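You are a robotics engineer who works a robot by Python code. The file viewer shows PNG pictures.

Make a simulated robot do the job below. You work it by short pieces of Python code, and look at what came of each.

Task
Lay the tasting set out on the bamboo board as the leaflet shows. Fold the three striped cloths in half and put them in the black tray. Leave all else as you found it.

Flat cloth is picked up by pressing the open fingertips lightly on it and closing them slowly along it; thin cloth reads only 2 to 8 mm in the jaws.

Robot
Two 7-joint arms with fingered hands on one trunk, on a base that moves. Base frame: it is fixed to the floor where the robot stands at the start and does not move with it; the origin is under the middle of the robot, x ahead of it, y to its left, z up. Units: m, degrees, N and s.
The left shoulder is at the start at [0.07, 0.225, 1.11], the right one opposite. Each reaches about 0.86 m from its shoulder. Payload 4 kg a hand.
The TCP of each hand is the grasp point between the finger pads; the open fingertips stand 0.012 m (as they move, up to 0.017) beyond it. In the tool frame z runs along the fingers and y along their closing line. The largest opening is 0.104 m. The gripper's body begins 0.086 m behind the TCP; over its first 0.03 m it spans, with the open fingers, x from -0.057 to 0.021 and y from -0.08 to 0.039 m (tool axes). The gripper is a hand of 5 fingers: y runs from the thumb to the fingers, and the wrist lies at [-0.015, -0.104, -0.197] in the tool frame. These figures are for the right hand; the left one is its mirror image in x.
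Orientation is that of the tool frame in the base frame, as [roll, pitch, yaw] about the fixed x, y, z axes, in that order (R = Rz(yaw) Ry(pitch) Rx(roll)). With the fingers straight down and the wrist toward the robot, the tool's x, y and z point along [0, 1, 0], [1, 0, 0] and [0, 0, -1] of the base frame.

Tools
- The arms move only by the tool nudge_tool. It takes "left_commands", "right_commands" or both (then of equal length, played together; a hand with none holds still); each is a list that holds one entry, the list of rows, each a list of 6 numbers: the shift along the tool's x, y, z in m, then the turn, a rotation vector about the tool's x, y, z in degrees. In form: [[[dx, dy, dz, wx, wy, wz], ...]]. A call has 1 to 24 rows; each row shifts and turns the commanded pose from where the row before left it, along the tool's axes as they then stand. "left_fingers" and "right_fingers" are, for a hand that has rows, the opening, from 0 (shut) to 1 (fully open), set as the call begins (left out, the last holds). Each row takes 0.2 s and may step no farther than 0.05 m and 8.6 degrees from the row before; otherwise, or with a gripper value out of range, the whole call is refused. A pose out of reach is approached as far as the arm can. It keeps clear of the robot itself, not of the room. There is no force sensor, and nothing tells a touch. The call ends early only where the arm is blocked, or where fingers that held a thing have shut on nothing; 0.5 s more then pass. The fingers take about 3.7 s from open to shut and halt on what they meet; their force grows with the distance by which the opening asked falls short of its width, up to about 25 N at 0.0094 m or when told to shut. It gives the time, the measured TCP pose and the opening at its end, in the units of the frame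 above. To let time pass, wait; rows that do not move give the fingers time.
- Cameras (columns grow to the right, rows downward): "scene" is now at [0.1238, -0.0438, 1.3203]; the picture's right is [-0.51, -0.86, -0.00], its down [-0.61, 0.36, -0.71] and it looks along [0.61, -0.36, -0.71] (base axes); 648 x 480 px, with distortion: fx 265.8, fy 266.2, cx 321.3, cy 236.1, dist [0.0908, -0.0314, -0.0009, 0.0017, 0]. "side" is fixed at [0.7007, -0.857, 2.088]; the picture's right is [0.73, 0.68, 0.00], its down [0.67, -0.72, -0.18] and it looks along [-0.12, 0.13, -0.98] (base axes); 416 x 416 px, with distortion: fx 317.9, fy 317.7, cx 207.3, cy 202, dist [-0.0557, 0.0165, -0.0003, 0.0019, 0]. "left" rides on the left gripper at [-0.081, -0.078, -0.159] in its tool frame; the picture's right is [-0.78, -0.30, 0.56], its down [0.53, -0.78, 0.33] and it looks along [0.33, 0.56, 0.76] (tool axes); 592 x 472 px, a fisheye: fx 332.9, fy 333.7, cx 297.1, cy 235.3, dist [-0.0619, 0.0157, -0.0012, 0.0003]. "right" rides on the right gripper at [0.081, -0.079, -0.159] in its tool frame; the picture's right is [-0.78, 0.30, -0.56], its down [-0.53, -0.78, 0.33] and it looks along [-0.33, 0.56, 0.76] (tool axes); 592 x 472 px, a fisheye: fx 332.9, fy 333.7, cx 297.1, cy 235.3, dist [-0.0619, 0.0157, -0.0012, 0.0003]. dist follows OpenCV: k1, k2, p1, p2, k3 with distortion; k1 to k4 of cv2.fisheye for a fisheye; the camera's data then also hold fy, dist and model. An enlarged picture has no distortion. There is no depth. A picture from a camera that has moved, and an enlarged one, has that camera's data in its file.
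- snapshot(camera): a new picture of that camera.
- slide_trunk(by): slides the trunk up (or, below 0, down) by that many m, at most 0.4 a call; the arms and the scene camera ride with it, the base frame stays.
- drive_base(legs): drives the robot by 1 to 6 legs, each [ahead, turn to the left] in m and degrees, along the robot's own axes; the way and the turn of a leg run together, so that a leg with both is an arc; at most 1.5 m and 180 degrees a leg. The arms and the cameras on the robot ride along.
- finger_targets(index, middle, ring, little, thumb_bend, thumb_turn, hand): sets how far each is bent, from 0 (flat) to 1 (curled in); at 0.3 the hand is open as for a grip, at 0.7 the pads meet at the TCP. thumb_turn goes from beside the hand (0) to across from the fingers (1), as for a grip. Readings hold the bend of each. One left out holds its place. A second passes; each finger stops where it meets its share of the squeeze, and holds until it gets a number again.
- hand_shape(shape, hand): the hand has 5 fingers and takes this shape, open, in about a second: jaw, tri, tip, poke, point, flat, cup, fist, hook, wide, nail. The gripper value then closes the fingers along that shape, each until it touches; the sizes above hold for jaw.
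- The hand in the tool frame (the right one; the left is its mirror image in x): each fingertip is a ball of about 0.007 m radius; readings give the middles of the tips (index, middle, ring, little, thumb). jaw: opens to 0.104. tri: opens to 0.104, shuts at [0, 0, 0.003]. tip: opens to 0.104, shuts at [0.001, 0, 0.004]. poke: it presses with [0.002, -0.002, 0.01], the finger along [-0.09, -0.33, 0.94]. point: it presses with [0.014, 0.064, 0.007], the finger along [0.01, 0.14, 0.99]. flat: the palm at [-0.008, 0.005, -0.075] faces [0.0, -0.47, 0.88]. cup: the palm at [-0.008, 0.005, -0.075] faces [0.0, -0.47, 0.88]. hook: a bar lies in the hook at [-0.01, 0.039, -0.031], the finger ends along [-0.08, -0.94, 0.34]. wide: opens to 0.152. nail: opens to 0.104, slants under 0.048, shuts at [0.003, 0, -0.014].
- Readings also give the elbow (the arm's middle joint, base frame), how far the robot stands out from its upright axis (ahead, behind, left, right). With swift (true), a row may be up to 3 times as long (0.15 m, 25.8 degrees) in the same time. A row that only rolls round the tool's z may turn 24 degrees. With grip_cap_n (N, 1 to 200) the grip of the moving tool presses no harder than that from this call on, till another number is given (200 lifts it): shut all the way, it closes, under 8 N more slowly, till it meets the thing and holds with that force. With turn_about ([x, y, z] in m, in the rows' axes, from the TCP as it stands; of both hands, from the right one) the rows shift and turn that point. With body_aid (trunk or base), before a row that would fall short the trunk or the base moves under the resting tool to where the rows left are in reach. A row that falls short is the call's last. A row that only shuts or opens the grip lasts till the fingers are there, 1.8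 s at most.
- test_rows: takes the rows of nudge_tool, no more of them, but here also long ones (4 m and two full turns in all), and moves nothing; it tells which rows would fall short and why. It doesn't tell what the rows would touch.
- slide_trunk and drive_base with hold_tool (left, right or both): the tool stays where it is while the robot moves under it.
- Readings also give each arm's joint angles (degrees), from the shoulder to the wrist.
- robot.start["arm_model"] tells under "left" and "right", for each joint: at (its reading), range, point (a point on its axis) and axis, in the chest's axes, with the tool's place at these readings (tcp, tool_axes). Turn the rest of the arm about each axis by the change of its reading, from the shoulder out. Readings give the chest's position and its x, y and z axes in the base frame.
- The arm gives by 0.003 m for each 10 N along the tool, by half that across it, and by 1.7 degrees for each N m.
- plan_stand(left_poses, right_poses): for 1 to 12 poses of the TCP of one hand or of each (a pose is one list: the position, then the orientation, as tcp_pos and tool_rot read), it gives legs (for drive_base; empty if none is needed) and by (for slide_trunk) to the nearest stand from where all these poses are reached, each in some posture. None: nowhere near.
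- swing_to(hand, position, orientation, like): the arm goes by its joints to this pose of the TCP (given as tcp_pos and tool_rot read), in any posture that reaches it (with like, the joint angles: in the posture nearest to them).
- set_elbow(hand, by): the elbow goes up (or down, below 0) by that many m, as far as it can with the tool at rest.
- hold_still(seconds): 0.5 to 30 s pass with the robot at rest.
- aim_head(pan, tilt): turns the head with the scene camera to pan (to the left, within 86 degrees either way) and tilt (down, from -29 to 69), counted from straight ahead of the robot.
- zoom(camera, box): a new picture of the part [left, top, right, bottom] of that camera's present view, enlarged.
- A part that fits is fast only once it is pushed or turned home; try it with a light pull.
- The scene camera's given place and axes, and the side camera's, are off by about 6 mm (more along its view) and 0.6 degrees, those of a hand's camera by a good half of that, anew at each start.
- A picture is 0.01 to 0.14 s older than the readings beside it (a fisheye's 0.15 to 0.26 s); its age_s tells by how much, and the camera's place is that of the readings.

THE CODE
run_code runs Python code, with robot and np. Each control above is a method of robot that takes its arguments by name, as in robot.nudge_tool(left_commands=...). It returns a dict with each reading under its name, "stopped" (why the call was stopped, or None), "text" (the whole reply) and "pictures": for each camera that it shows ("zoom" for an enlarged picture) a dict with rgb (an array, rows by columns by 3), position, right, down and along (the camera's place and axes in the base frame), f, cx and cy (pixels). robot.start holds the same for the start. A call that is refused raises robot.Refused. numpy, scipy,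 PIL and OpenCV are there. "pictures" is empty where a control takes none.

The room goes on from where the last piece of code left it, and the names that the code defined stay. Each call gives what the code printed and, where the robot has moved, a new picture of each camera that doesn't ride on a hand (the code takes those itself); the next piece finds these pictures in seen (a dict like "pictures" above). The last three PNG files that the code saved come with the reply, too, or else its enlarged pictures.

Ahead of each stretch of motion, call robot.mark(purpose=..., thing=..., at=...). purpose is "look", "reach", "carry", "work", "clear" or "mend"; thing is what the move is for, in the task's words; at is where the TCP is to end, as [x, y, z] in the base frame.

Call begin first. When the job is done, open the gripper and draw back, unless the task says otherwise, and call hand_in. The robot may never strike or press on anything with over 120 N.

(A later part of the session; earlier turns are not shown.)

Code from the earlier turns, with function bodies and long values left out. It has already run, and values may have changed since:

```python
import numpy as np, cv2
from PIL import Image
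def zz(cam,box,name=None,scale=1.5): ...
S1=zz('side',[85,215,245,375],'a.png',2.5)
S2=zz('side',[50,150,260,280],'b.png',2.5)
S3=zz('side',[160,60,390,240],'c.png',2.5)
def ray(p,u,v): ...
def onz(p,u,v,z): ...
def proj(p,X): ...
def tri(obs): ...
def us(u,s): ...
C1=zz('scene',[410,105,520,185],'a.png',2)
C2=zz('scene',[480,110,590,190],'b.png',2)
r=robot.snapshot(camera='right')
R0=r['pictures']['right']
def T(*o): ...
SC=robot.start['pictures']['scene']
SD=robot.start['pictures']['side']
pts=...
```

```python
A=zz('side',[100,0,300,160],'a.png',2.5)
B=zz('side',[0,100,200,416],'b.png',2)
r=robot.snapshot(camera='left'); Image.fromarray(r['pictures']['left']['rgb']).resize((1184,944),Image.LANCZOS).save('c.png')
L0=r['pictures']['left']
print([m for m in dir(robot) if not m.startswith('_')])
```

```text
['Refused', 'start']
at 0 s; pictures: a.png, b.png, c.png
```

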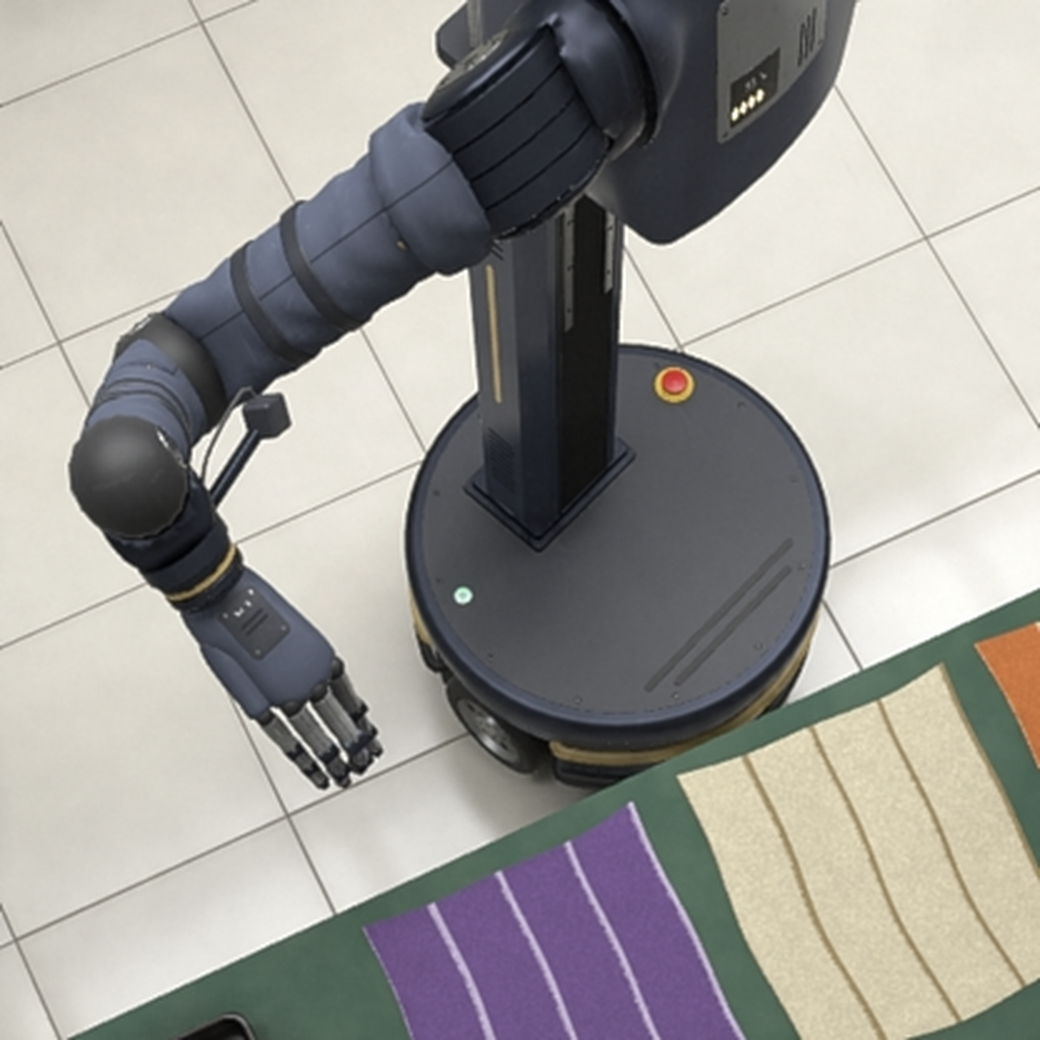

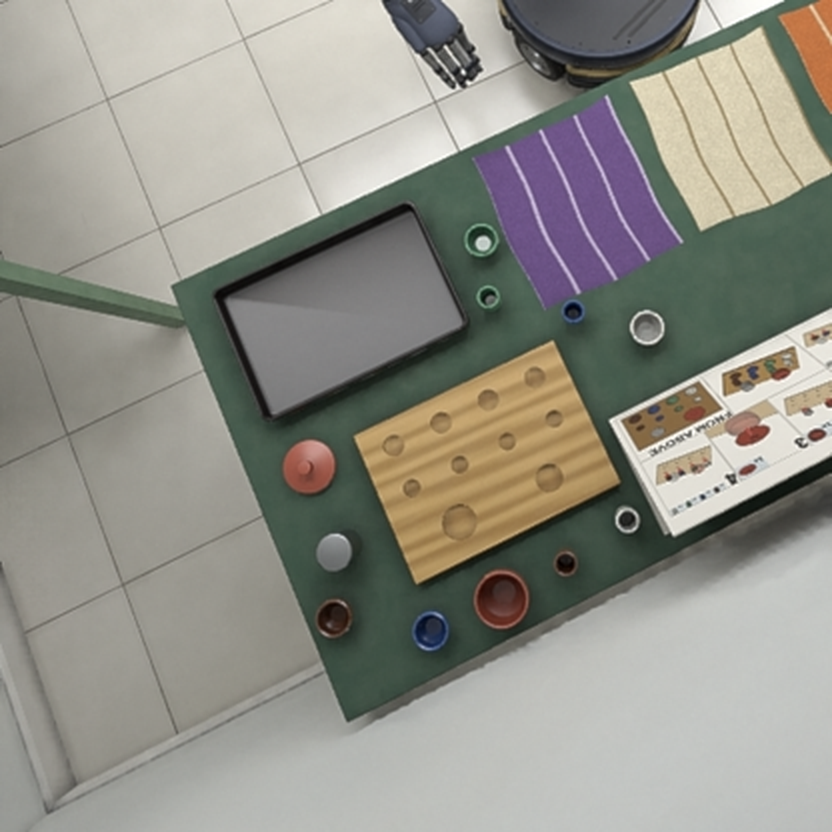

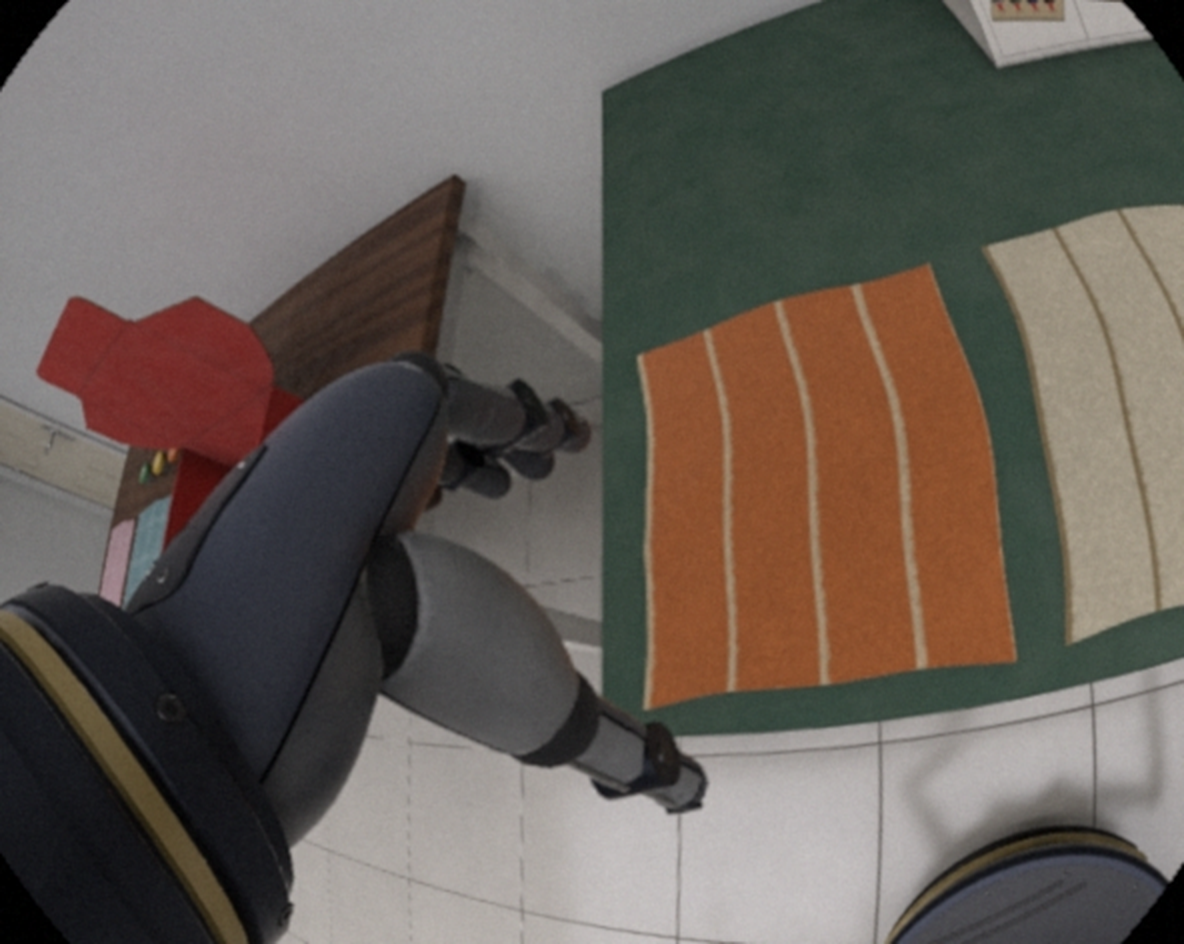

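```python
from scipy.spatial.transform import Rotation as Rot
from scipy.optimize import least_squares
def Z(p,s,u,v,z): return onz(p,us(u,s),us(v,s),z)
ZT=0.797
fl=Z(S3,2.5,814,186,ZT); fr=Z(S2,2.5,12,493,ZT); br=Z(B,2,347,721,ZT)
print(fl,fr,br)
d=fl-fr; ang=np.degrees(np.arctan2(d[1],d[0]))-90; print(ang,np.linalg.norm(d))
TH=np.radians(ang); U=np.array([np.cos(TH),np.sin(TH),0]); W=np.array([-np.sin(TH),np.cos(TH),0])
def uw(X): X=np.array(X); return np.stack([X@U,X@W,X[...,2]],-1)
def xy(u,w,z=0): return u*U+w*W+np.array([0,0,z])
print('table',uw(fl),uw(fr),uw(br))
print('leg FR foot',uw(Z(R0,2,520,835,0)),'leg FL foot',uw(Z(R0,2,100,297,0)),uw(Z(SC,1,233,397,0)))
print('leg top FR', uw(Z(R0,2,860,900,0.7)),uw(Z(R0,2,860,900,0.76)))
for z in (0,0.3,0.8,1.2): print('post',z,uw(Z(B,2,183,315,z)),uw(Z(B,2,0,275,z)))
for z in (0.75,0.8,0.85,0.9,0.95,1.0): print('torso',z,Z(A,2.5,660,243,z),Z(A,2.5,830,90,z))
for z in (0.2,0.25,0.3): print('col',z,Z(A,2.5,538,548,z),Z(A,2.5,636,455,z),Z(A,2.5,465,490,z),Z(A,2.5,830,540,z),Z(A,2.5,406,540,z))
for k,o in pts.items(): print(k,uw(T(*o)[0]))
print('white tall',uw(Z(S1,2.5,936,553,0.857)),'white low',uw(Z(S1,2.5,986,72,0.835)),'green low',uw(Z(S2,2.5,608,405,0.835)),'brown low',uw(Z(S1,2.5,203,798,0.835)))
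print('leaflet',uw(Z(S1,2.5,891,302,0.8)),uw(Z(S1,2.5,1032,588,0.8)),[ (z,uw(Z(S2,2.5,980,974,z)),uw(Z(SC,1,419,65,z))) for z in (1.0,1.03,1.06)])
```

```text
[0.5893 0.1501 0.797 ] [ 0.089  -1.1526  0.797 ] [ 0.7641 -1.4142  0.797 ]
-21.00685759805586 1.3954522077146885
table [0.4963 0.3514 0.797 ] [ 0.4963 -1.0441  0.797 ] [ 1.2203 -1.0463  0.797 ]
leg FR foot [ 0.5379 -0.9931  0.    ] leg FL foot [0.5339 0.2847 0.    ] [0.5364 0.3207 0.    ]
leg top FR [ 0.5527 -1.0394  0.7   ] [ 0.5141 -0.9513  0.76  ]
post 0 [ 0.2946 -1.3505  0.    ] [-0.0161 -1.744   0.    ]
post 0.3 [ 0.3904 -1.2353  0.3   ] [ 0.1243 -1.5723  0.3   ]
post 0.8 [ 0.55   -1.0434  0.8   ] [ 0.3584 -1.2861  0.8   ]
post 1.2 [ 0.6778 -0.8898  1.2   ] [ 0.5456 -1.0571  1.2   ]
torso 0.75 [0.0216 0.011  0.75  ] [0.0297 0.2437 0.75  ]
torso 0.8 [ 0.047  -0.0214  0.8   ] [0.0548 0.2026 0.8   ]
torso 0.85 [ 0.0724 -0.0539  0.85  ] [0.0798 0.1614 0.85  ]
torso 0.9 [ 0.0978 -0.0863  0.9   ] [0.1049 0.1203 0.9   ]
torso 0.95 [ 0.1231 -0.1187  0.95  ] [0.13   0.0792 0.95  ]
torso 1.0 [ 0.1485 -0.1512  1.    ] [0.1551 0.038  1.    ]
col 0.2 [-0.0764 -0.0629  0.2   ] [-0.0727  0.1184  0.2   ] [-0.2003 -0.0674  0.2   ] [0.1891 0.1986 0.2   ] [-0.2074 -0.1693  0.2   ]
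col 0.25 [-0.0558 -0.0839  0.25  ] [-0.0523  0.0926  0.25  ] [-0.1764 -0.0883  0.25  ] [0.2027 0.1707 0.25  ] [-0.1833 -0.1875  0.25  ]
col 0.3 [-0.0352 -0.105   0.3   ] [-0.0318  0.0667  0.3   ] [-0.1526 -0.1092  0.3   ] [0.2162 0.1427 0.3   ] [-0.1593 -0.2058  0.3   ]
board FL [ 0.8515 -0.5287  0.812 ]
board FR [ 0.8494 -0.8667  0.8174]
board BR [ 1.0887 -0.8693  0.8187]
h pot [ 1.0371 -0.6231  0.8223]
h tin [ 1.0362 -0.7737  0.8197]
h t1 [ 0.9606 -0.5774  0.8224]
h t4 [ 0.9586 -0.8177  0.8191]
h l1 [ 0.8909 -0.5763  0.8222]
h l4 [ 0.8886 -0.8169  0.8186]
pot [ 1.1593 -0.7589  0.8568]
brown tall [ 1.1544 -0.6529  0.859 ]
blue low [ 1.1555 -0.8734  0.8347]
blue tall [ 0.8297 -0.4815  0.855 ]
green tall [ 0.7508 -0.5876  0.857 ]
tin [ 0.9921 -0.9484  0.8603]
knob [ 0.8596 -0.951   0.8277]
purple FL [ 0.519  -0.2643  0.7989]
purple FR [ 0.5185 -0.5137  0.7979]
purple BL [ 0.7986 -0.2691  0.8031]
cream FR [ 0.5152 -0.2188  0.7999]
cream BR [ 0.7968 -0.2314  0.8019]
table FL [0.501  0.3446 0.8117]
table BR [ 1.2226 -1.0466  0.7949]
white tall [ 1.14   -0.5455  0.857 ] white low [ 0.8992 -0.3871  0.835 ] green low [ 0.6579 -0.561   0.835 ] brown low [ 1.0771 -0.9941  0.835 ]
leaflet [ 1.0003 -0.5022  0.8   ] [ 1.1926 -0.5017  0.8   ] [(1.0, array([ 1.1626, -0.5   ,  1.    ]), array([ 1.4063, -0.6371,  1.    ])), (1.03, array([ 1.157 , -0.5013,  1.03  ]), array([ 1.2869, -0.5771,  1.03  ])), (1.06, array([ 1.1515, -0.5027,  1.06  ]), array([ 1.1675, -0.5171,  1.06  ]))]
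at 0 s; pictures: none, as the robot has not moved
```

```python
AM=robot.start['arm_model']
def fk(h,q,full=False):
    m=AM[h]; R=np.eye(3); t=np.zeros(3); P=[]
    for i in range(7):
        a=np.array(m['axis'][i]); a=a/np.linalg.norm(a); p=np.array(m['point'][i])
        P.append(R@p+t)
        Ri=Rot.from_rotvec(a*np.radians(q[i]-m['at'][i])).as_matrix()
        t=R@(p-Ri@p)+t; R=R@Ri
    pos=R@np.array(m['tcp'])+t; Rt=R@np.array(m['tool_axes']).T
    return (pos,Rt,np.array(P)) if full else (pos,Rt)
def ik(h,pos,R,q0,wq=1e-4,qref=None):
    rg=np.array(AM[h]['range']); qref=np.array(q0) if qref is None else np.array(qref)
    def f(q):
        p,Rt=fk(h,q)
        return np.r_[(p-pos)*10,Rot.from_matrix(Rt@R.T).as_rotvec()*2,(q-qref)*wq]
    s=least_squares(f,np.clip(q0,rg[:,0]+3.1,rg[:,1]-3.1),bounds=(rg[:,0]+3,rg[:,1]-3))
    return s.x,np.linalg.norm(s.fun[:3])/10,np.degrees(np.linalg.norm(s.fun[3:6])/2)
def Rdown(yaw,pitch=0,roll=0):
    # yaw: heading of tool y (base frame); pitch>0 tips fingers forward
    R0=np.array([[0,1,0],[1,0,0],[0,0,-1.]]).T
    return Rot.from_euler('z',yaw,degrees=True).as_matrix()@Rot.from_euler('y',-pitch,degrees=True).as_matrix()@Rot.from_euler('x',roll,degrees=True).as_matrix()@R0
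print('wall',uw(Z(B,2,320,665,0.0)),uw(Z(B,2,320,680,0.1)),uw(Z(B,2,50,810,0.0)), uw(Z(B,2,300,672,0.0)))
print('woodleg',uw(Z(SD,1,45,25,0)))
items={'tin':(0.992,-0.948,.85),'pot':(1.159,-0.759,.845),'lid':(0.86,-0.951,.82),'brownT':(1.154,-0.653,.845),'whiteT':(1.14,-0.5455,.845),'blueT':(0.83,-0.4815,.845),'greenT':(0.751,-0.588,.845),'whiteL':(0.899,-0.387,.825),'greenL':(0.658,-0.561,.825),'blueL':(1.155,-0.873,.825),'brownL':(1.077,-0.994,.825),'hl1':(0.89,-0.577,.84),'hl4':(0.89,-0.817,.84),'hpot':(1.037,-0.623,.9)}
for (uc,wc,zc) in [(0.41,-0.52,1.11),(0.41,-0.52,1.19)]:
  print(uc,wc,zc)
  for k,p in items.items():
    out=[]
    for yaw in (-20,0,20,45):
        q,e,er=ik('right',np.array(p)-np.array([uc,wc,zc]),Rdown(yaw),[30,30,60,80,30,-60,0])
        out.append(f"{yaw}:e{e*1000:.0f} q4={q[3]:.0f} q6={q[5]:.0f} ez={fk('right',q,True)[2][3][2]+zc:.2f}")
    print(k,out)
```

```text
wall [ 1.2365 -1.3625  0.    ] [ 1.2529 -1.3361  0.1   ] [ 1.2502 -2.0562  0.    ] [ 1.2297 -1.412   0.    ]
woodleg [-1.1617 -0.8962  0.    ]
0.41 -0.52 1.11
tin ['-20:e0 q4=98 q6=-95 ez=0.85', '0:e0 q4=94 q6=-94 ez=0.86', '20:e0 q4=87 q6=-96 ez=0.88', '45:e0 q4=74 q6=-104 ez=0.91']
pot ['-20:e0 q4=58 q6=-77 ez=0.94', '0:e0 q4=58 q6=-76 ez=0.94', '20:e0 q4=52 q6=-77 ez=0.96', '45:e0 q4=31 q6=-79 ez=1.01']
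lid ['-20:e0 q4=122 q6=-99 ez=0.81', '0:e0 q4=118 q6=-95 ez=0.82', '20:e0 q4=111 q6=-95 ez=0.84', '45:e0 q4=101 q6=-104 ez=0.85']
brownT ['-20:e0 q4=55 q6=-78 ez=0.95', '0:e0 q4=58 q6=-76 ez=0.94', '20:e0 q4=55 q6=-76 ez=0.95', '45:e0 q4=40 q6=-79 ez=0.99']
whiteT ['-20:e0 q4=47 q6=-79 ez=0.97', '0:e0 q4=54 q6=-74 ez=0.95', '20:e0 q4=53 q6=-74 ez=0.95', '45:e0 q4=42 q6=-76 ez=0.98']
blueT ['-20:e6 q4=116 q6=-112 ez=0.82', '0:e0 q4=120 q6=-111 ez=0.81', '20:e0 q4=123 q6=-108 ez=0.81', '45:e0 q4=122 q6=-104 ez=0.81']
greenT ['-20:e0 q4=141 q6=-112 ez=0.80', '0:e13 q4=141 q6=-109 ez=0.80', '20:e19 q4=141 q6=-112 ez=0.86', '45:e12 q4=141 q6=-112 ez=0.79']
whiteL ['-20:e0 q4=84 q6=-112 ez=0.88', '0:e0 q4=92 q6=-102 ez=0.85', '20:e0 q4=96 q6=-95 ez=0.84', '45:e0 q4=96 q6=-92 ez=0.84']
greenL ['-20:e8 q4=141 q6=-93 ez=0.86', '0:e25 q4=141 q6=-90 ez=0.85', '20:e40 q4=141 q6=-99 ez=0.83', '45:e45 q4=141 q6=-112 ez=0.81']
blueL ['-20:e0 q4=54 q6=-72 ez=0.94', '0:e0 q4=51 q6=-72 ez=0.95', '20:e0 q4=40 q6=-74 ez=0.98', '45:e6 q4=7 q6=-70 ez=1.06']
brownL ['-20:e0 q4=69 q6=-80 ez=0.90', '0:e0 q4=63 q6=-81 ez=0.92', '20:e0 q4=52 q6=-84 ez=0.94', '45:e0 q4=22 q6=-87 ez=1.02']
hl1 ['-20:e0 q4=117 q6=-109 ez=0.81', '0:e0 q4=121 q6=-107 ez=0.81', '20:e0 q4=122 q6=-105 ez=0.81', '45:e0 q4=118 q6=-102 ez=0.82']
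hl4 ['-20:e0 q4=128 q6=-108 ez=0.80', '0:e0 q4=126 q6=-103 ez=0.81', '20:e0 q4=122 q6=-99 ez=0.83', '45:e0 q4=113 q6=-101 ez=0.84']
hpot ['-20:e0 q4=91 q6=-102 ez=0.89', '0:e0 q4=94 q6=-101 ez=0.88', '20:e0 q4=93 q6=-100 ez=0.89', '45:e0 q4=86 q6=-101 ez=0.90']
0.41 -0.52 1.19
tin ['-20:e0 q4=93 q6=-84 ez=0.91', '0:e0 q4=89 q6=-83 ez=0.92', '20:e0 q4=82 q6=-86 ez=0.93', '45:e0 q4=68 q6=-96 ez=0.96']
pot ['-20:e0 q4=51 q6=-66 ez=1.00', '0:e0 q4=51 q6=-65 ez=1.00', '20:e0 q4=44 q6=-67 ez=1.02', '45:e0 q4=11 q6=-64 ez=1.10']
lid ['-20:e0 q4=116 q6=-85 ez=0.87', '0:e0 q4=112 q6=-83 ez=0.89', '20:e0 q4=105 q6=-86 ez=0.90', '45:e0 q4=95 q6=-96 ez=0.91']
brownT ['-20:e0 q4=48 q6=-67 ez=1.01', '0:e0 q4=52 q6=-65 ez=1.00', '20:e0 q4=48 q6=-66 ez=1.01', '45:e0 q4=30 q6=-68 ez=1.05']
whiteT ['-20:e0 q4=39 q6=-68 ez=1.03', '0:e0 q4=47 q6=-63 ez=1.01', '20:e0 q4=46 q6=-63 ez=1.01', '45:e0 q4=33 q6=-64 ez=1.05']
blueT ['-20:e0 q4=109 q6=-99 ez=0.89', '0:e0 q4=115 q6=-93 ez=0.88', '20:e0 q4=118 q6=-91 ez=0.87', '45:e0 q4=117 q6=-91 ez=0.87']
greenT ['-20:e0 q4=134 q6=-98 ez=0.87', '0:e0 q4=139 q6=-93 ez=0.87', '20:e0 q4=140 q6=-92 ez=0.86', '45:e0 q4=138 q6=-91 ez=0.87']
whiteL ['-20:e0 q4=78 q6=-100 ez=0.93', '0:e0 q4=86 q6=-89 ez=0.91', '20:e0 q4=91 q6=-81 ez=0.90', '45:e0 q4=91 q6=-80 ez=0.90']
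greenL ['-20:e0 q4=136 q6=-91 ez=0.90', '0:e2 q4=141 q6=-75 ez=0.93', '20:e17 q4=141 q6=-65 ez=0.97', '45:e23 q4=141 q6=-85 ez=0.93']
blueL ['-20:e0 q4=46 q6=-60 ez=1.00', '0:e0 q4=42 q6=-60 ez=1.01', '20:e0 q4=27 q6=-61 ez=1.05', '45:e14 q4=7 q6=-62 ez=1.10']
brownL ['-20:e0 q4=62 q6=-68 ez=0.96', '0:e0 q4=56 q6=-70 ez=0.98', '20:e0 q4=43 q6=-74 ez=1.01', '45:e5 q4=7 q6=-72 ez=1.10']
hl1 ['-20:e0 q4=112 q6=-93 ez=0.88', '0:e0 q4=116 q6=-90 ez=0.87', '20:e0 q4=117 q6=-90 ez=0.87', '45:e0 q4=113 q6=-89 ez=0.88']
hl4 ['-20:e0 q4=122 q6=-91 ez=0.86', '0:e0 q4=121 q6=-89 ez=0.87', '20:e0 q4=116 q6=-87 ez=0.89', '45:e0 q4=108 q6=-92 ez=0.90']
hpot ['-20:e0 q4=89 q6=-91 ez=0.94', '0:e0 q4=92 q6=-89 ez=0.93', '20:e0 q4=91 q6=-89 ez=0.93', '45:e0 q4=84 q6=-92 ez=0.95']
at 0 s; pictures: none, as the robot has not moved
```

```python
from scipy.spatial.transform import Slerp
ST=dict(robot.start)
LOG=[]
def upd(r):
    for k,v in r.items():
        if k not in ('pictures','text'): ST[k]=v
    LOG.append({k:v for k,v in r.items() if k!='pictures'})
    return r
def pose(h): return np.array(ST[h+'_tcp_pos'],float),Rot.from_euler('xyz',ST[h+'_tool_rot'],degrees=True).as_matrix()
def Rt(yaw,pitch=0,roll=0): return Rdown(yaw+ang,pitch,roll)
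def smooth_path(P,rad):
    # polyline with rounded corners -> dense points and waypoint parameter
    P=[np.array(p,float) for p in P]; pts=[P[0]]; par=[0.]
    n=len(P); rads=rad if hasattr(rad,'__len__') else [rad]*n
    for i in range(1,n):
        a,b=P[i-1],P[i]
        if i<n-1:
            c=P[i+1]; la=max(np.linalg.norm(b-a),1e-9); lc=max(np.linalg.norm(c-b),1e-9)
            r=min(rads[i-1],la*(0.9 if i==1 else .5),lc*(0.9 if i==n-2 else .5))
            s=b+(a-b)*r/la; e=b+(c-b)*r/lc; ps=i-r/la; pe=i+r/lc
        else: s=b; ps=i
        p0=pts[-1]; q0=par[-1]
        for t in np.linspace(0,1,30)[1:]: pts.append(p0+(s-p0)*t); par.append(q0+(ps-q0)*t)
        if i<n-1:
            for t in np.linspace(0,1,30)[1:]:
                pts.append((1-t)**2*s+2*t*(1-t)*b+t*t*e); par.append(ps+(pe-ps)*t)
    return np.array(pts),np.array(par)
def plan(h,wps,step=0.04,rad=0.04,n=None,slow_start=0.35,slow_end=0.25,start=None,astep=7.0):
    p0,R0=pose(h) if start is None else start
    P=[p0]+[w[0] for w in wps]; Rs=[R0]
    for w in wps: Rs.append(Rs[-1] if w[1] is None else w[1])
    pts,par=smooth_path(P,rad)
    sl=Slerp(np.arange(len(Rs)),Rot.from_matrix(np.array(Rs)))
    rr=sl(np.clip(par,0,len(Rs)-1))
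    dl=np.linalg.norm(np.diff(pts,axis=0),axis=1); da=np.degrees((rr[:-1].inv()*rr[1:]).magnitude())
    c=np.r_[0,np.cumsum(np.maximum(dl/step,da/astep)+1e-9)]; L=c[-1]
    def prof(n):
        v=np.ones(n)
        for i in range(n):
            v[i]=min(1,slow_start+0.35*i,slow_end+0.25*(n-1-i))
        return v
    if n is None:
        n=1
        while prof(n).sum()<L: n+=1
    v=prof(n); s=np.cumsum(v)/v.sum()*L
    out=[]
    for x in s:
        out.append((np.array([np.interp(x,c,pts[:,k]) for k in range(3)]),sl(np.clip(np.interp(x,c,par),0,len(Rs)-1)).as_matrix()))
    return out
def torows(h,poses,start=None):
    p,R=pose(h) if start is None else start; rows=[]
    for q,Q in poses:
        rows.append([float(x) for x in np.r_[R.T@(q-p),np.degrees(Rot.from_matrix(R.T@Q).as_rotvec())]]); p,R=q,Q
    return rows
def rep(h):
    p,R=pose(h); y=R[:,1]
    print(h,'tcp',uw(p),'yaw %.1f'%(np.degrees(np.arctan2(y@W,y@U))),'z',uw(R[:,2]),'gap',ST[h+'_finger_gap'],'elbow',uw(np.array(ST[h+'_elbow'])),'q',ST[h+'_joint angles'],'t',ST['clock'],'stopped',ST['stopped'])
def test(**pl):
    r=robot.test_rows(**{h+'_commands':[torows(h,p)] for h,p in pl.items()}); print(r['text']); return r
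def run(fing={},extra={},**pl):
    kw={h+'_commands':[torows(h,p)] for h,p in pl.items()}
    for h,f in fing.items(): kw[h+'_fingers']=float(f)
    r=upd(robot.nudge_tool(**kw,**extra))
    for h,p in pl.items():
        rep(h); print('   err mm',(uw(pose(h)[0]-p[-1][0])*1000).round(1),'rows',len(p))
    return r
pl=plan('left',[(np.array([0.36,0.30,1.0]),Rdown(0))],n=13)
pr=plan('right',[(np.array([0.38,-0.36,0.98]),Rdown(0))],n=13)
print(np.array(torows('left',pl)))
r=test(left=pl,right=pr); print(r.keys())
zz('scene',[20,230,180,330],'a.png',1.5)
```

```text
[[ 0.0106 -0.007   0.0016 -0.      0.      0.    ]
 [ 0.0212 -0.0139  0.0032 -0.     -0.      0.    ]
 [ 0.0302 -0.0199  0.0046 -0.     -0.      0.    ]
 [ 0.0302 -0.0199  0.0046 -0.      0.      0.    ]
 [ 0.0302 -0.0199  0.0046 -0.     -0.     -0.    ]
 [ 0.0302 -0.0199  0.0046 -0.     -0.      0.    ]
 [ 0.0302 -0.0199  0.0046 -0.      0.     -0.    ]
 [ 0.0302 -0.0199  0.0046 -0.      0.     -0.    ]
 [ 0.0302 -0.0199  0.0046 -0.     -0.      0.    ]
 [ 0.0302 -0.0199  0.0046 -0.      0.     -0.    ]
 [ 0.0227 -0.0149  0.0034 -0.     -0.      0.    ]
 [ 0.0151 -0.0099  0.0023 -0.      0.     -0.    ]
 [ 0.0076 -0.005   0.0011 -0.      0.     -0.    ]]
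left hand would fall short: row 11, 12 (row 11: joint 4 at its end (1 is at the shoulder); short by 0.019 m and 0.0 degrees; the last pose is in reach with the trunk moved by -0.05 m; with body_aid the robot looks for a place from which the rows are in reach)
left fingertips at the last pose, as now bent (base frame): [[0.418, 0.294, 0.997], [0.419, 0.311, 0.996], [0.42, 0.328, 1.0], [0.417, 0.343, 1.019], [0.301, 0.3, 0.998]]
right fingertips at the last pose, as now bent (base frame): [[0.438, -0.354, 0.977], [0.439, -0.371, 0.976], [0.439, -0.388, 0.98], [0.437, -0.403, 0.999], [0.321, -0.36, 0.978]]
dict_keys(['stopped', 'text', 'left hand would fall short', 'left fingertips at the last pose, as now bent (base frame)', 'right fingertips at the last pose, as now bent (base frame)', 'pictures'])
at 0 s; pictures: scene, side, a.png
```

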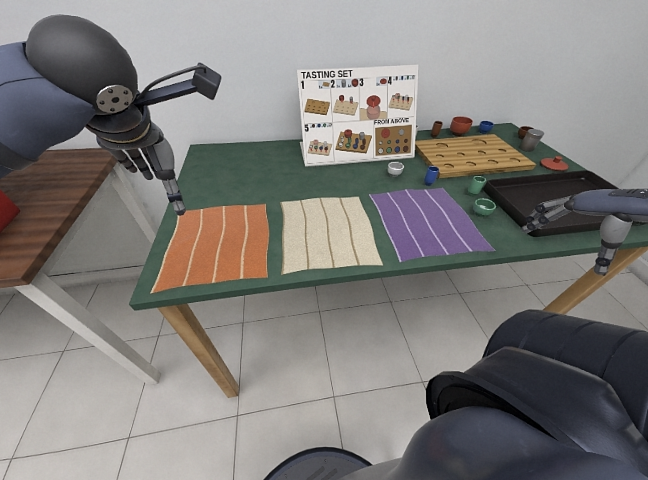

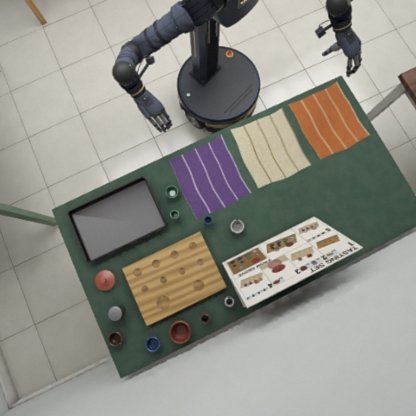

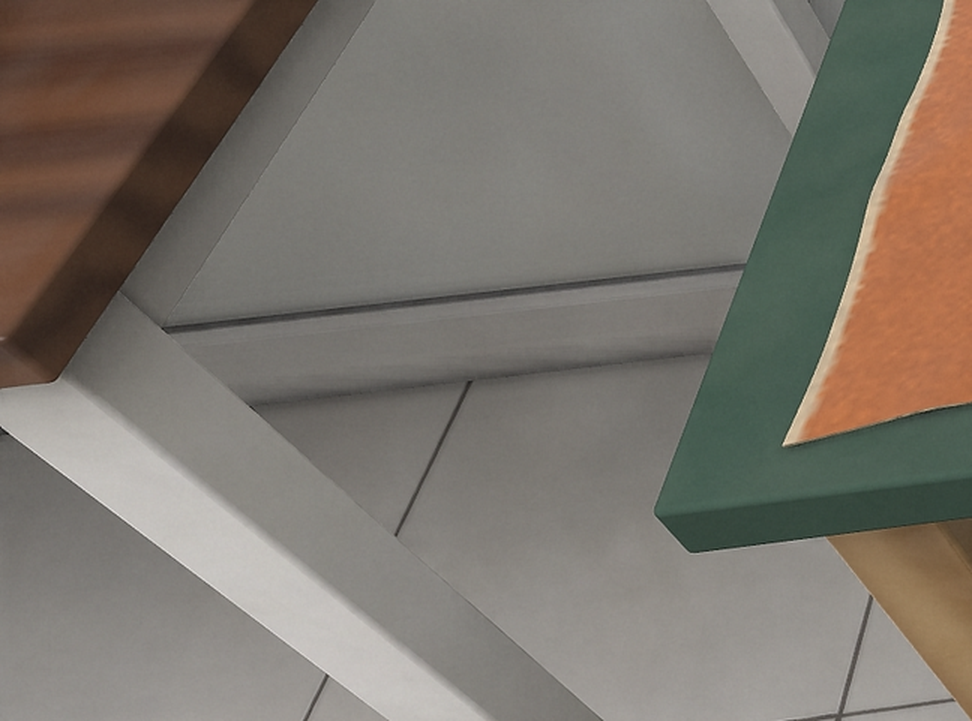

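```python
zb=robot.zoom(camera='scene',box=[20,230,180,330])['pictures']['zoom']
print('baseboard foot',uw(Z(zb,1.5,470,380,0)))
pl=plan('left',[(np.array([0.41,0.30,1.0]),Rdown(0))],n=12)
pr=plan('right',[(np.array([0.40,-0.36,0.98]),Rdown(0))],n=12)
r=test(left=pl,right=pr)
def sim_legs(s,legs):
    x,y,h=s
    for d,a in legs:
        for i in range(200):
            h+=a/400; x+=d/200*np.cos(np.radians(h)); y+=d/200*np.sin(np.radians(h)); h+=a/400
    return np.array([x,y,h])
def base_uw():
    x,y,h=ST['robot x, y, heading']; p=uw(np.array([x,y,0])); return np.array([p[0],p[1],h-ang])
tgt=np.array([0.415,-0.53,0])
def mk(v): return [[0.10,v[0]],[v[1],0],[0.2,v[2]]]
s=least_squares(lambda v:(sim_legs(base_uw(),mk(v))-tgt)*[1,1,.01],[-85,0.4,65]); legs=[[float(a),float(b)] for a,b in mk(s.x)]; print(legs)
assert 'fall short' not in r['text']
robot.mark(purpose='reach',thing='tin of the tasting set',at=[float(x) for x in xy(0.815,-0.89,1.06)])
run(left=pl,right=pr)
upd(robot.slide_trunk(by=0.08))
r=upd(robot.drive_base(legs=legs)); print(r['text']); print(base_uw()); rep('left'); rep('right')
```

```text
baseboard foot [1.2681 1.1133 0.    ]
every row is in reach
left fingertips at the last pose, as now bent (base frame): [[0.468, 0.294, 0.997], [0.469, 0.311, 0.996], [0.47, 0.328, 1.0], [0.467, 0.343, 1.019], [0.351, 0.3, 0.998]]
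right fingertips at the last pose, as now bent (base frame): [[0.458, -0.354, 0.977], [0.459, -0.371, 0.976], [0.459, -0.388, 0.98], [0.457, -0.403, 0.999], [0.341, -0.36, 0.978]]
[[0.1, -87.12816267457715], [0.4308152074248504, 0.0], [0.2, 66.12130507660399]]
left tcp [0.2752 0.4268 1.0001] yaw 20.9 z [-0. -0. -1.] gap 0.1038 elbow [-0.0827  0.5585  1.112 ] q [80.2, 83.9, -58.6, 138.2, 75.6, -83.2, 53.7] t 2.9 stopped None
   err mm [-0.  -0.2  0.1] rows 12
right tcp [ 0.503  -0.1923  0.9798] yaw 21.1 z [-0.0033 -0.0013 -1.    ] gap 0.1038 elbow [ 0.2565 -0.495   1.082 ] q [-37.4, 82.3, 56.4, 135.5, 75.5, -79.0, 39.7] t 2.9 stopped None
   err mm [ 0.5  0.4 -0.2] rows 12
clock: 14.0
left_tcp_pos: [0.6901, -0.5194, 1.0804]
left_tool_rot: [180.0, 0.0, 68.6]
left_finger_gap: 0.1038
left_shape: jaw
left_bend: [0.3, 0.3, 0.3, 0.3, 0.3, 0.97]
left_fingertips: [[-0.0069, 0.0576, 0.0034], [0.0107, 0.0586, 0.0043], [0.0278, 0.0604, -0.0004], [0.0433, 0.057, -0.0192], [0.0001, -0.0593, 0.0014]]
left_joint angles: [81.4, 84.0, -59.9, 138.2, 75.6, -83.1, 53.9]
left_elbow: [0.5139, -0.1799, 1.193]
right_tcp_pos: [0.4405, -1.1301, 1.0603]
right_tool_rot: [-179.9, 0.0, 68.8]
right_finger_gap: 0.1038
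right_shape: jaw
right_bend: [0.3, 0.3, 0.3, 0.3, 0.3, 0.97]
right_fingertips: [[0.0058, 0.058, 0.0031], [-0.0115, 0.0598, 0.0045], [-0.0279, 0.0583, 0.0], [-0.0427, 0.0568, -0.0194], [-0.0001, -0.0594, 0.0016]]
right_joint angles: [-38.0, 82.1, 56.9, 135.6, 75.5, -78.9, 39.5]
right_elbow: [0.053, -1.187, 1.162]
trunk travel left (down, up): [-0.686, 0.254]
robot x, y, heading: [0.1983, -0.6482, -21.4]
stands out: [0.49, 0.27, 0.62, 0.62]
chest position: [0.1994, -0.6488, 1.1911]
chest axes: [[0.9311, -0.3648, -0.0004], [0.3648, 0.9311, -0.0002], [0.0005, 0.0001, 1.0]]
head pan, tilt: [-30.6, 44.9]
[ 0.4175 -0.534  -0.3931]
left tcp [ 0.8304 -0.2375  1.0804] yaw -0.4 z [ 0. -0. -1.] gap 0.1038 elbow [0.5442 0.0163 1.193 ] q [81.4, 84.0, -59.9, 138.2, 75.6, -83.1, 53.9] t 14.0 stopped None
right tcp [ 0.8163 -0.8971  1.0603] yaw -0.2 z [-0.0017  0.     -1.    ] gap 0.1038 elbow [ 0.475  -1.0891  1.162 ] q [-38.0, 82.1, 56.9, 135.6, 75.5, -78.9, 39.5] t 14.0 stopped None
at 14 s; pictures: scene, side, 020_zoom.png
```

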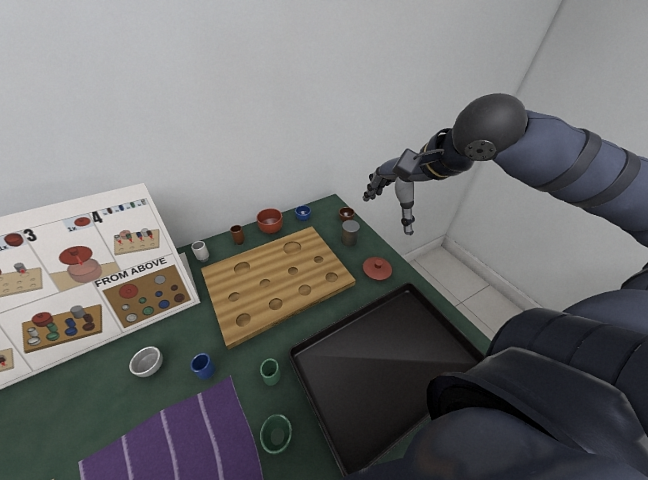

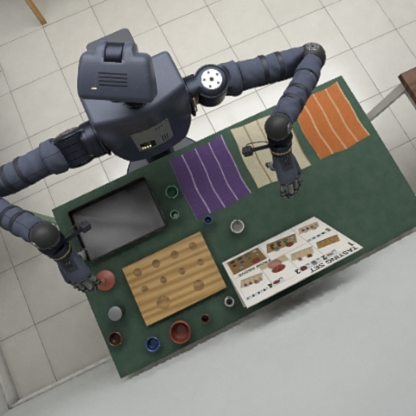

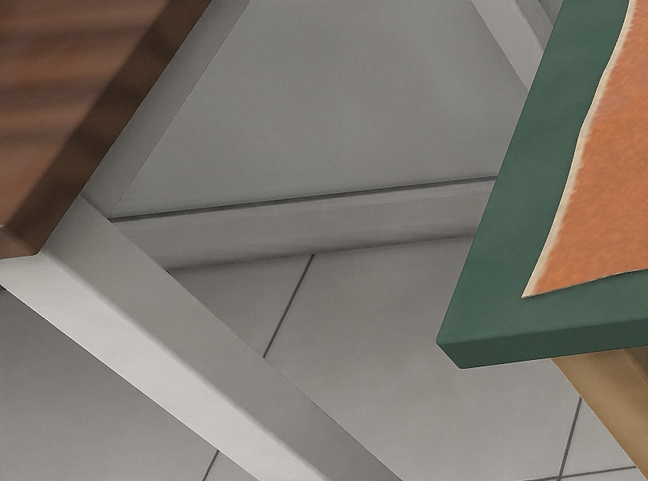

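```python
def snap(cam,name=None,scale=2):
    p=robot.snapshot(camera=cam)['pictures'][cam]
    if name:
        im=Image.fromarray(p['rgb']); im.resize((int(im.width*scale),int(im.height*scale)),Image.LANCZOS).save(name)
    return p
SC1=snap('scene')
D1=zz('scene',[190,195,400,350],'a.png',2)
R1=snap('right','b.png'); L1=snap('left','c.png')
```

```text
at 14 s; pictures: a.png, b.png, c.png
```

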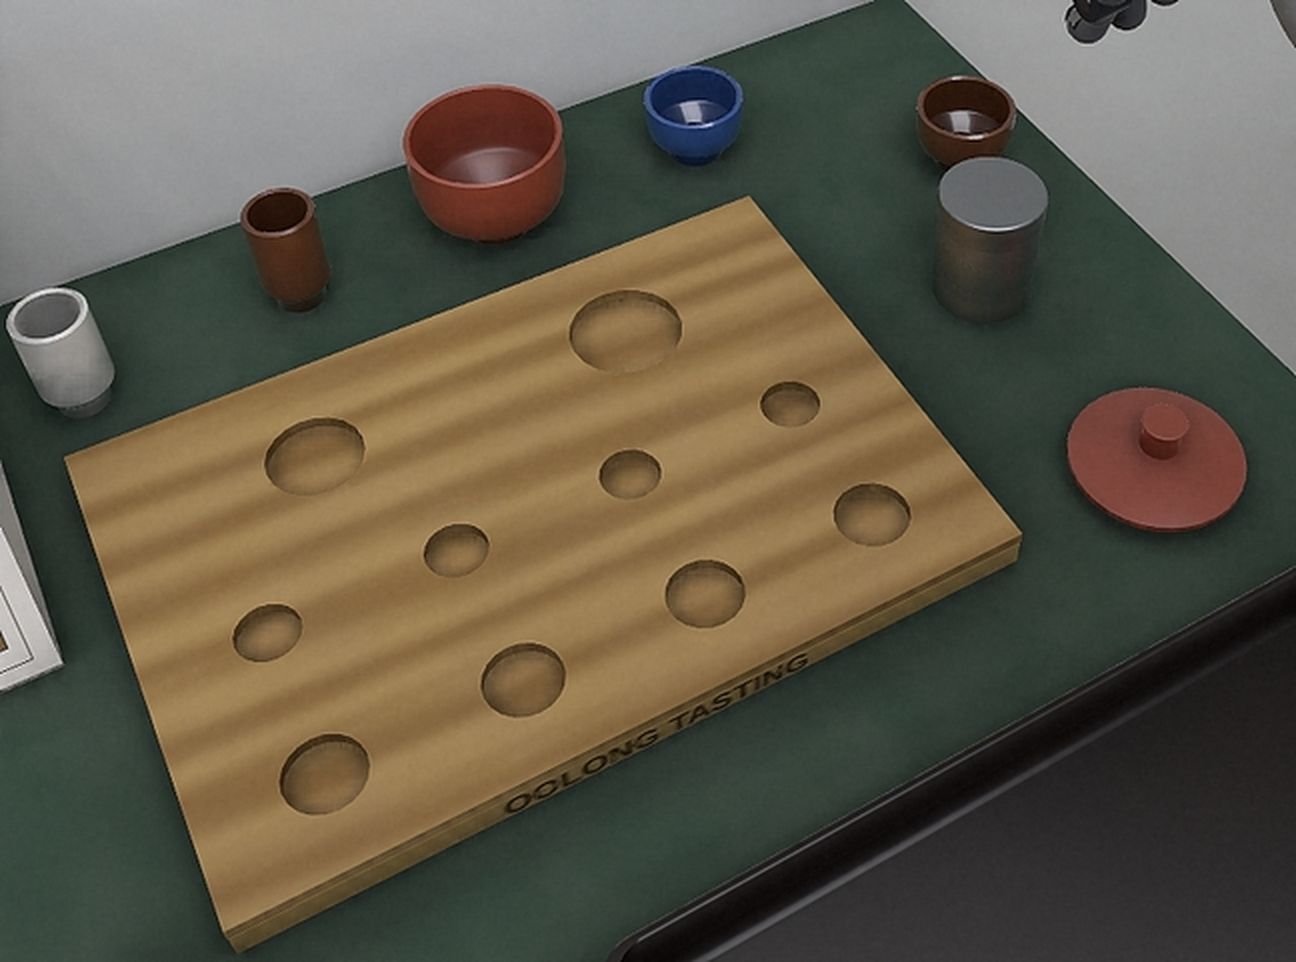

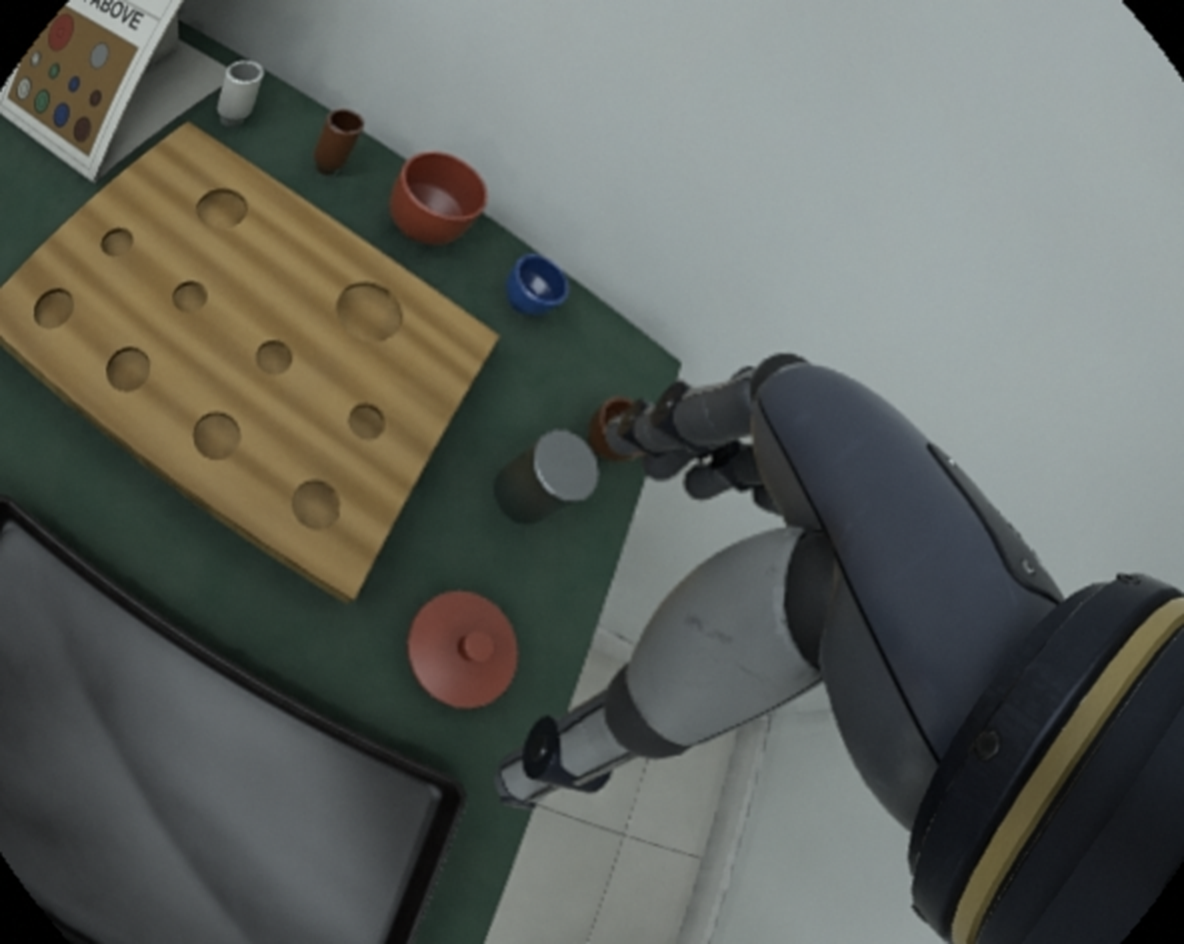

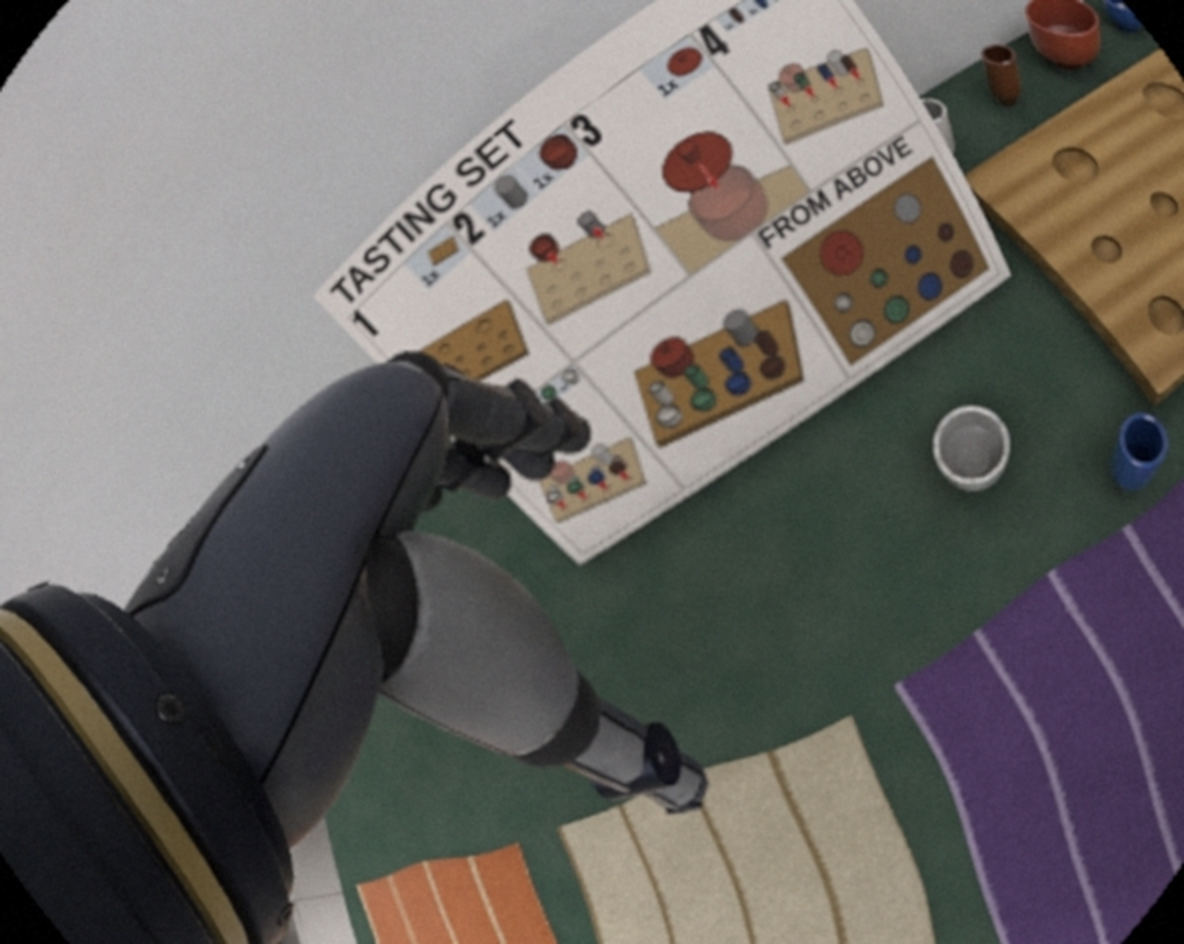

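```python
from scipy.ndimage import map_coordinates, gaussian_filter
def corr(p,e,be=None):
    # apply mount error e (3 trans in cam frame, 3 rot) to picture p
    M=np.array([p['right'],p['down'],p['along']],float).T
    u_,s_,vt=np.linalg.svd(M); M=u_@vt
    q=dict(p); pos=np.array(p['position'])+M@e[:3]; M=M@Rot.from_rotvec(e[3:6]).as_matrix()
    if be is not None:
        Rz=Rot.from_rotvec([0,0,be[2]]).as_matrix(); pos=Rz@pos+np.array([be[0],be[1],0]); M=Rz@M
    q['position']=pos; q['right'],q['down'],q['along']=M[:,0],M[:,1],M[:,2]
    return q
E={c:np.zeros(6) for c in ('scene','side','right','left')}; BE=np.zeros(3)
man=[ # picture, scale, cam, start?, points
(S1,2.5,'side',0,{'bFL':(751,104),'bFR':(254,343),'bBR':(410,712),'bBL':(918,458),'hpot':(741,446),'htin':(517,557),'t1':(753,298),'t2':(636,356),'t3':(517,413),'t4':(398,471),'l1':(706,195),'l2':(589,251),'l3':(471,308),'l4':(353,365),'pot':(622,753),'brownT':(782,661),'blueL':(445,829),'blueT':(801,33),'tin':(204,633),'knob':(129,421),'whiteT':(936,553),'brownL':(203,798),'whiteL':(986,72)}),
(S2,2.5,'side',0,{'greenT':(622,515),'greenL':(608,405)}),
(C1,2,'scene',1,{'bFL':(380,810),'bBR':(987,362),'hpot':(391,477),'htin':(817,450),'t1':(369,604),'t2':(611,587),'t3':(849,570),'t4':(1082,554),'l1':(478,723),'l2':(731,704),'l3':(980,685),'l4':(1224,668),'pot':(624,190),'brownT':(345,210),'blueL':(904,235),'blueT':(299,753),'greenT':(835,882)}),
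(C2,2,'scene',1,{'bFR':(673,652),'tin':(663,274),'knob':(925,578)}),
(D1,2,'scene',0,{'bFL':(223,933),'bFR':(1022,534),'bBR':(750,196),'bBL':(65,458),'hpot':(315,456),'htin':(626,331),'t1':(267,632),'t2':(456,550),'t3':(630,474),'t4':(790,404),'l1':(325,773),'l2':(523,680),'l3':(705,593),'l4':(872,514),'pot':(483,136),'brownT':(278,212),'blueL':(694,97),'tin':(993,194),'knob':(1165,423),'whiteT':(47,315),'brownL':(966,107)}),
(SC1,1,'scene',0,{'whiteL':(145,362),'blueT':(201,362),'greenT':(269,368),'greenL':(276,432)}),
(R1,2,'right',0,{'bFR':(355,596),'bBR':(499,337),'bBL':(189,122),'hpot':(221,208),'htin':(369,311),'t1':(117,241),'t2':(190,296),'t3':(274,356),'t4':(366,421),'l1':(53,308),'l2':(128,368),'l3':(217,436),'l4':(316,504),'pot':(444,185),'brownT':(345,122),'blueL':(540,280),'tin':(565,466),'knob':(478,647),'whiteT':(244,72)}),
(L1,2,'left',0,{'bBL':(967,176),'bFL':(1157,397),'hpot':(1075,164),'t1':(1106,248),'t2':(1164,204),'whiteL':(971,444),'blueT':(1143,438),'brownT':(998,56)}),
]
names=sorted({k for m in man for k in m[4]})
X0={k:tri([(m[0],us(m[4][k][0],m[1]),us(m[4][k][1],m[1])) for m in man if k in m[4]])[0] for k in names}
cams=['scene','side','right','left']; sig={'scene':(0.005,0.008),'side':(0.005,0.008),'right':(0.003,0.005),'left':(0.003,0.005)}
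def res(v):
    out=[];X=v[27:].reshape(-1,3)
    for p,s,c,st,d in man:
        q=corr(p,v[6*cams.index(c):][:6],v[24:27] if st else None)
        P=proj(q,[X[names.index(k)] for k in d]); out.append(((P-us(np.array(list(d.values()),float),s))/0.6).ravel())
    for i,c in enumerate(cams): out+= [v[6*i:6*i+3]/sig[c][0],v[6*i+3:6*i+6]/sig[c][1]]
    out.append(v[24:27]/[0.002,0.002,0.002])
    zs=np.array([X[names.index(k)][2] for k in names if k[0] in 'hb' and k not in('brownT','brownL','blueT','blueL') or k[1].isdigit()]); out.append((zs-zs.mean())/0.0003)
    return np.concatenate(out)
s=least_squares(res,np.r_[np.zeros(27),np.array([X0[k] for k in names]).ravel()],loss='soft_l1',x_scale=0.001)
print(np.sqrt(np.mean(s.fun**2)))
for i,c in enumerate(cams): E[c]=s.x[6*i:6*i+6]; print(c,E[c][:3]*1000,np.degrees(E[c][3:]))
BE=s.x[24:27]; print(BE)
X1={k:s.x[27:].reshape(-1,3)[i] for i,k in enumerate(names)}
for k in names: print(k,uw(X1[k]))
```

```text
0.5965382918626269
scene [-1.0709  3.1631 -0.7989] [-0.2376  0.4344 -0.5236]
side [-0.874  -0.2642 -0.2193] [-0.0605 -0.1269  0.2914]
right [ 0.7472  1.1092 -1.8931] [-0.0646  0.2255  0.1913]
left [-0.5774 -0.6709  2.3958] [-0.2603 -0.0688 -0.0668]
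[-0.001  -0.0005 -0.0006]
bBL [ 1.0896 -0.5357  0.8198]
bBR [ 1.0853 -0.8756  0.8197]
bFL [ 0.8497 -0.5317  0.8198]
bFR [ 0.8459 -0.872   0.8197]
blueL [ 1.1525 -0.8796  0.8351]
blueT [ 0.8272 -0.4849  0.8556]
brownL [ 1.0741 -1.0002  0.8344]
brownT [ 1.153  -0.6591  0.8563]
greenL [ 0.6569 -0.5643  0.8362]
greenT [ 0.7478 -0.5923  0.8565]
hpot [ 1.0355 -0.6292  0.8199]
htin [ 1.0335 -0.7795  0.8198]
knob [ 0.8555 -0.9557  0.8312]
l1 [ 0.8892 -0.5824  0.8199]
l2 [ 0.888  -0.6623  0.8199]
l3 [ 0.8871 -0.7427  0.8199]
l4 [ 0.8858 -0.8227  0.8198]
pot [ 1.1559 -0.7644  0.8562]
t1 [ 0.9593 -0.5833  0.8199]
t2 [ 0.9582 -0.6634  0.8198]
t3 [ 0.9571 -0.7435  0.8199]
t4 [ 0.956  -0.8234  0.8199]
tin [ 0.9883 -0.9534  0.8628]
whiteL [ 0.8984 -0.3908  0.8322]
whiteT [ 1.1388 -0.5506  0.8569]
at 14 s; pictures: none, as the robot has not moved
```

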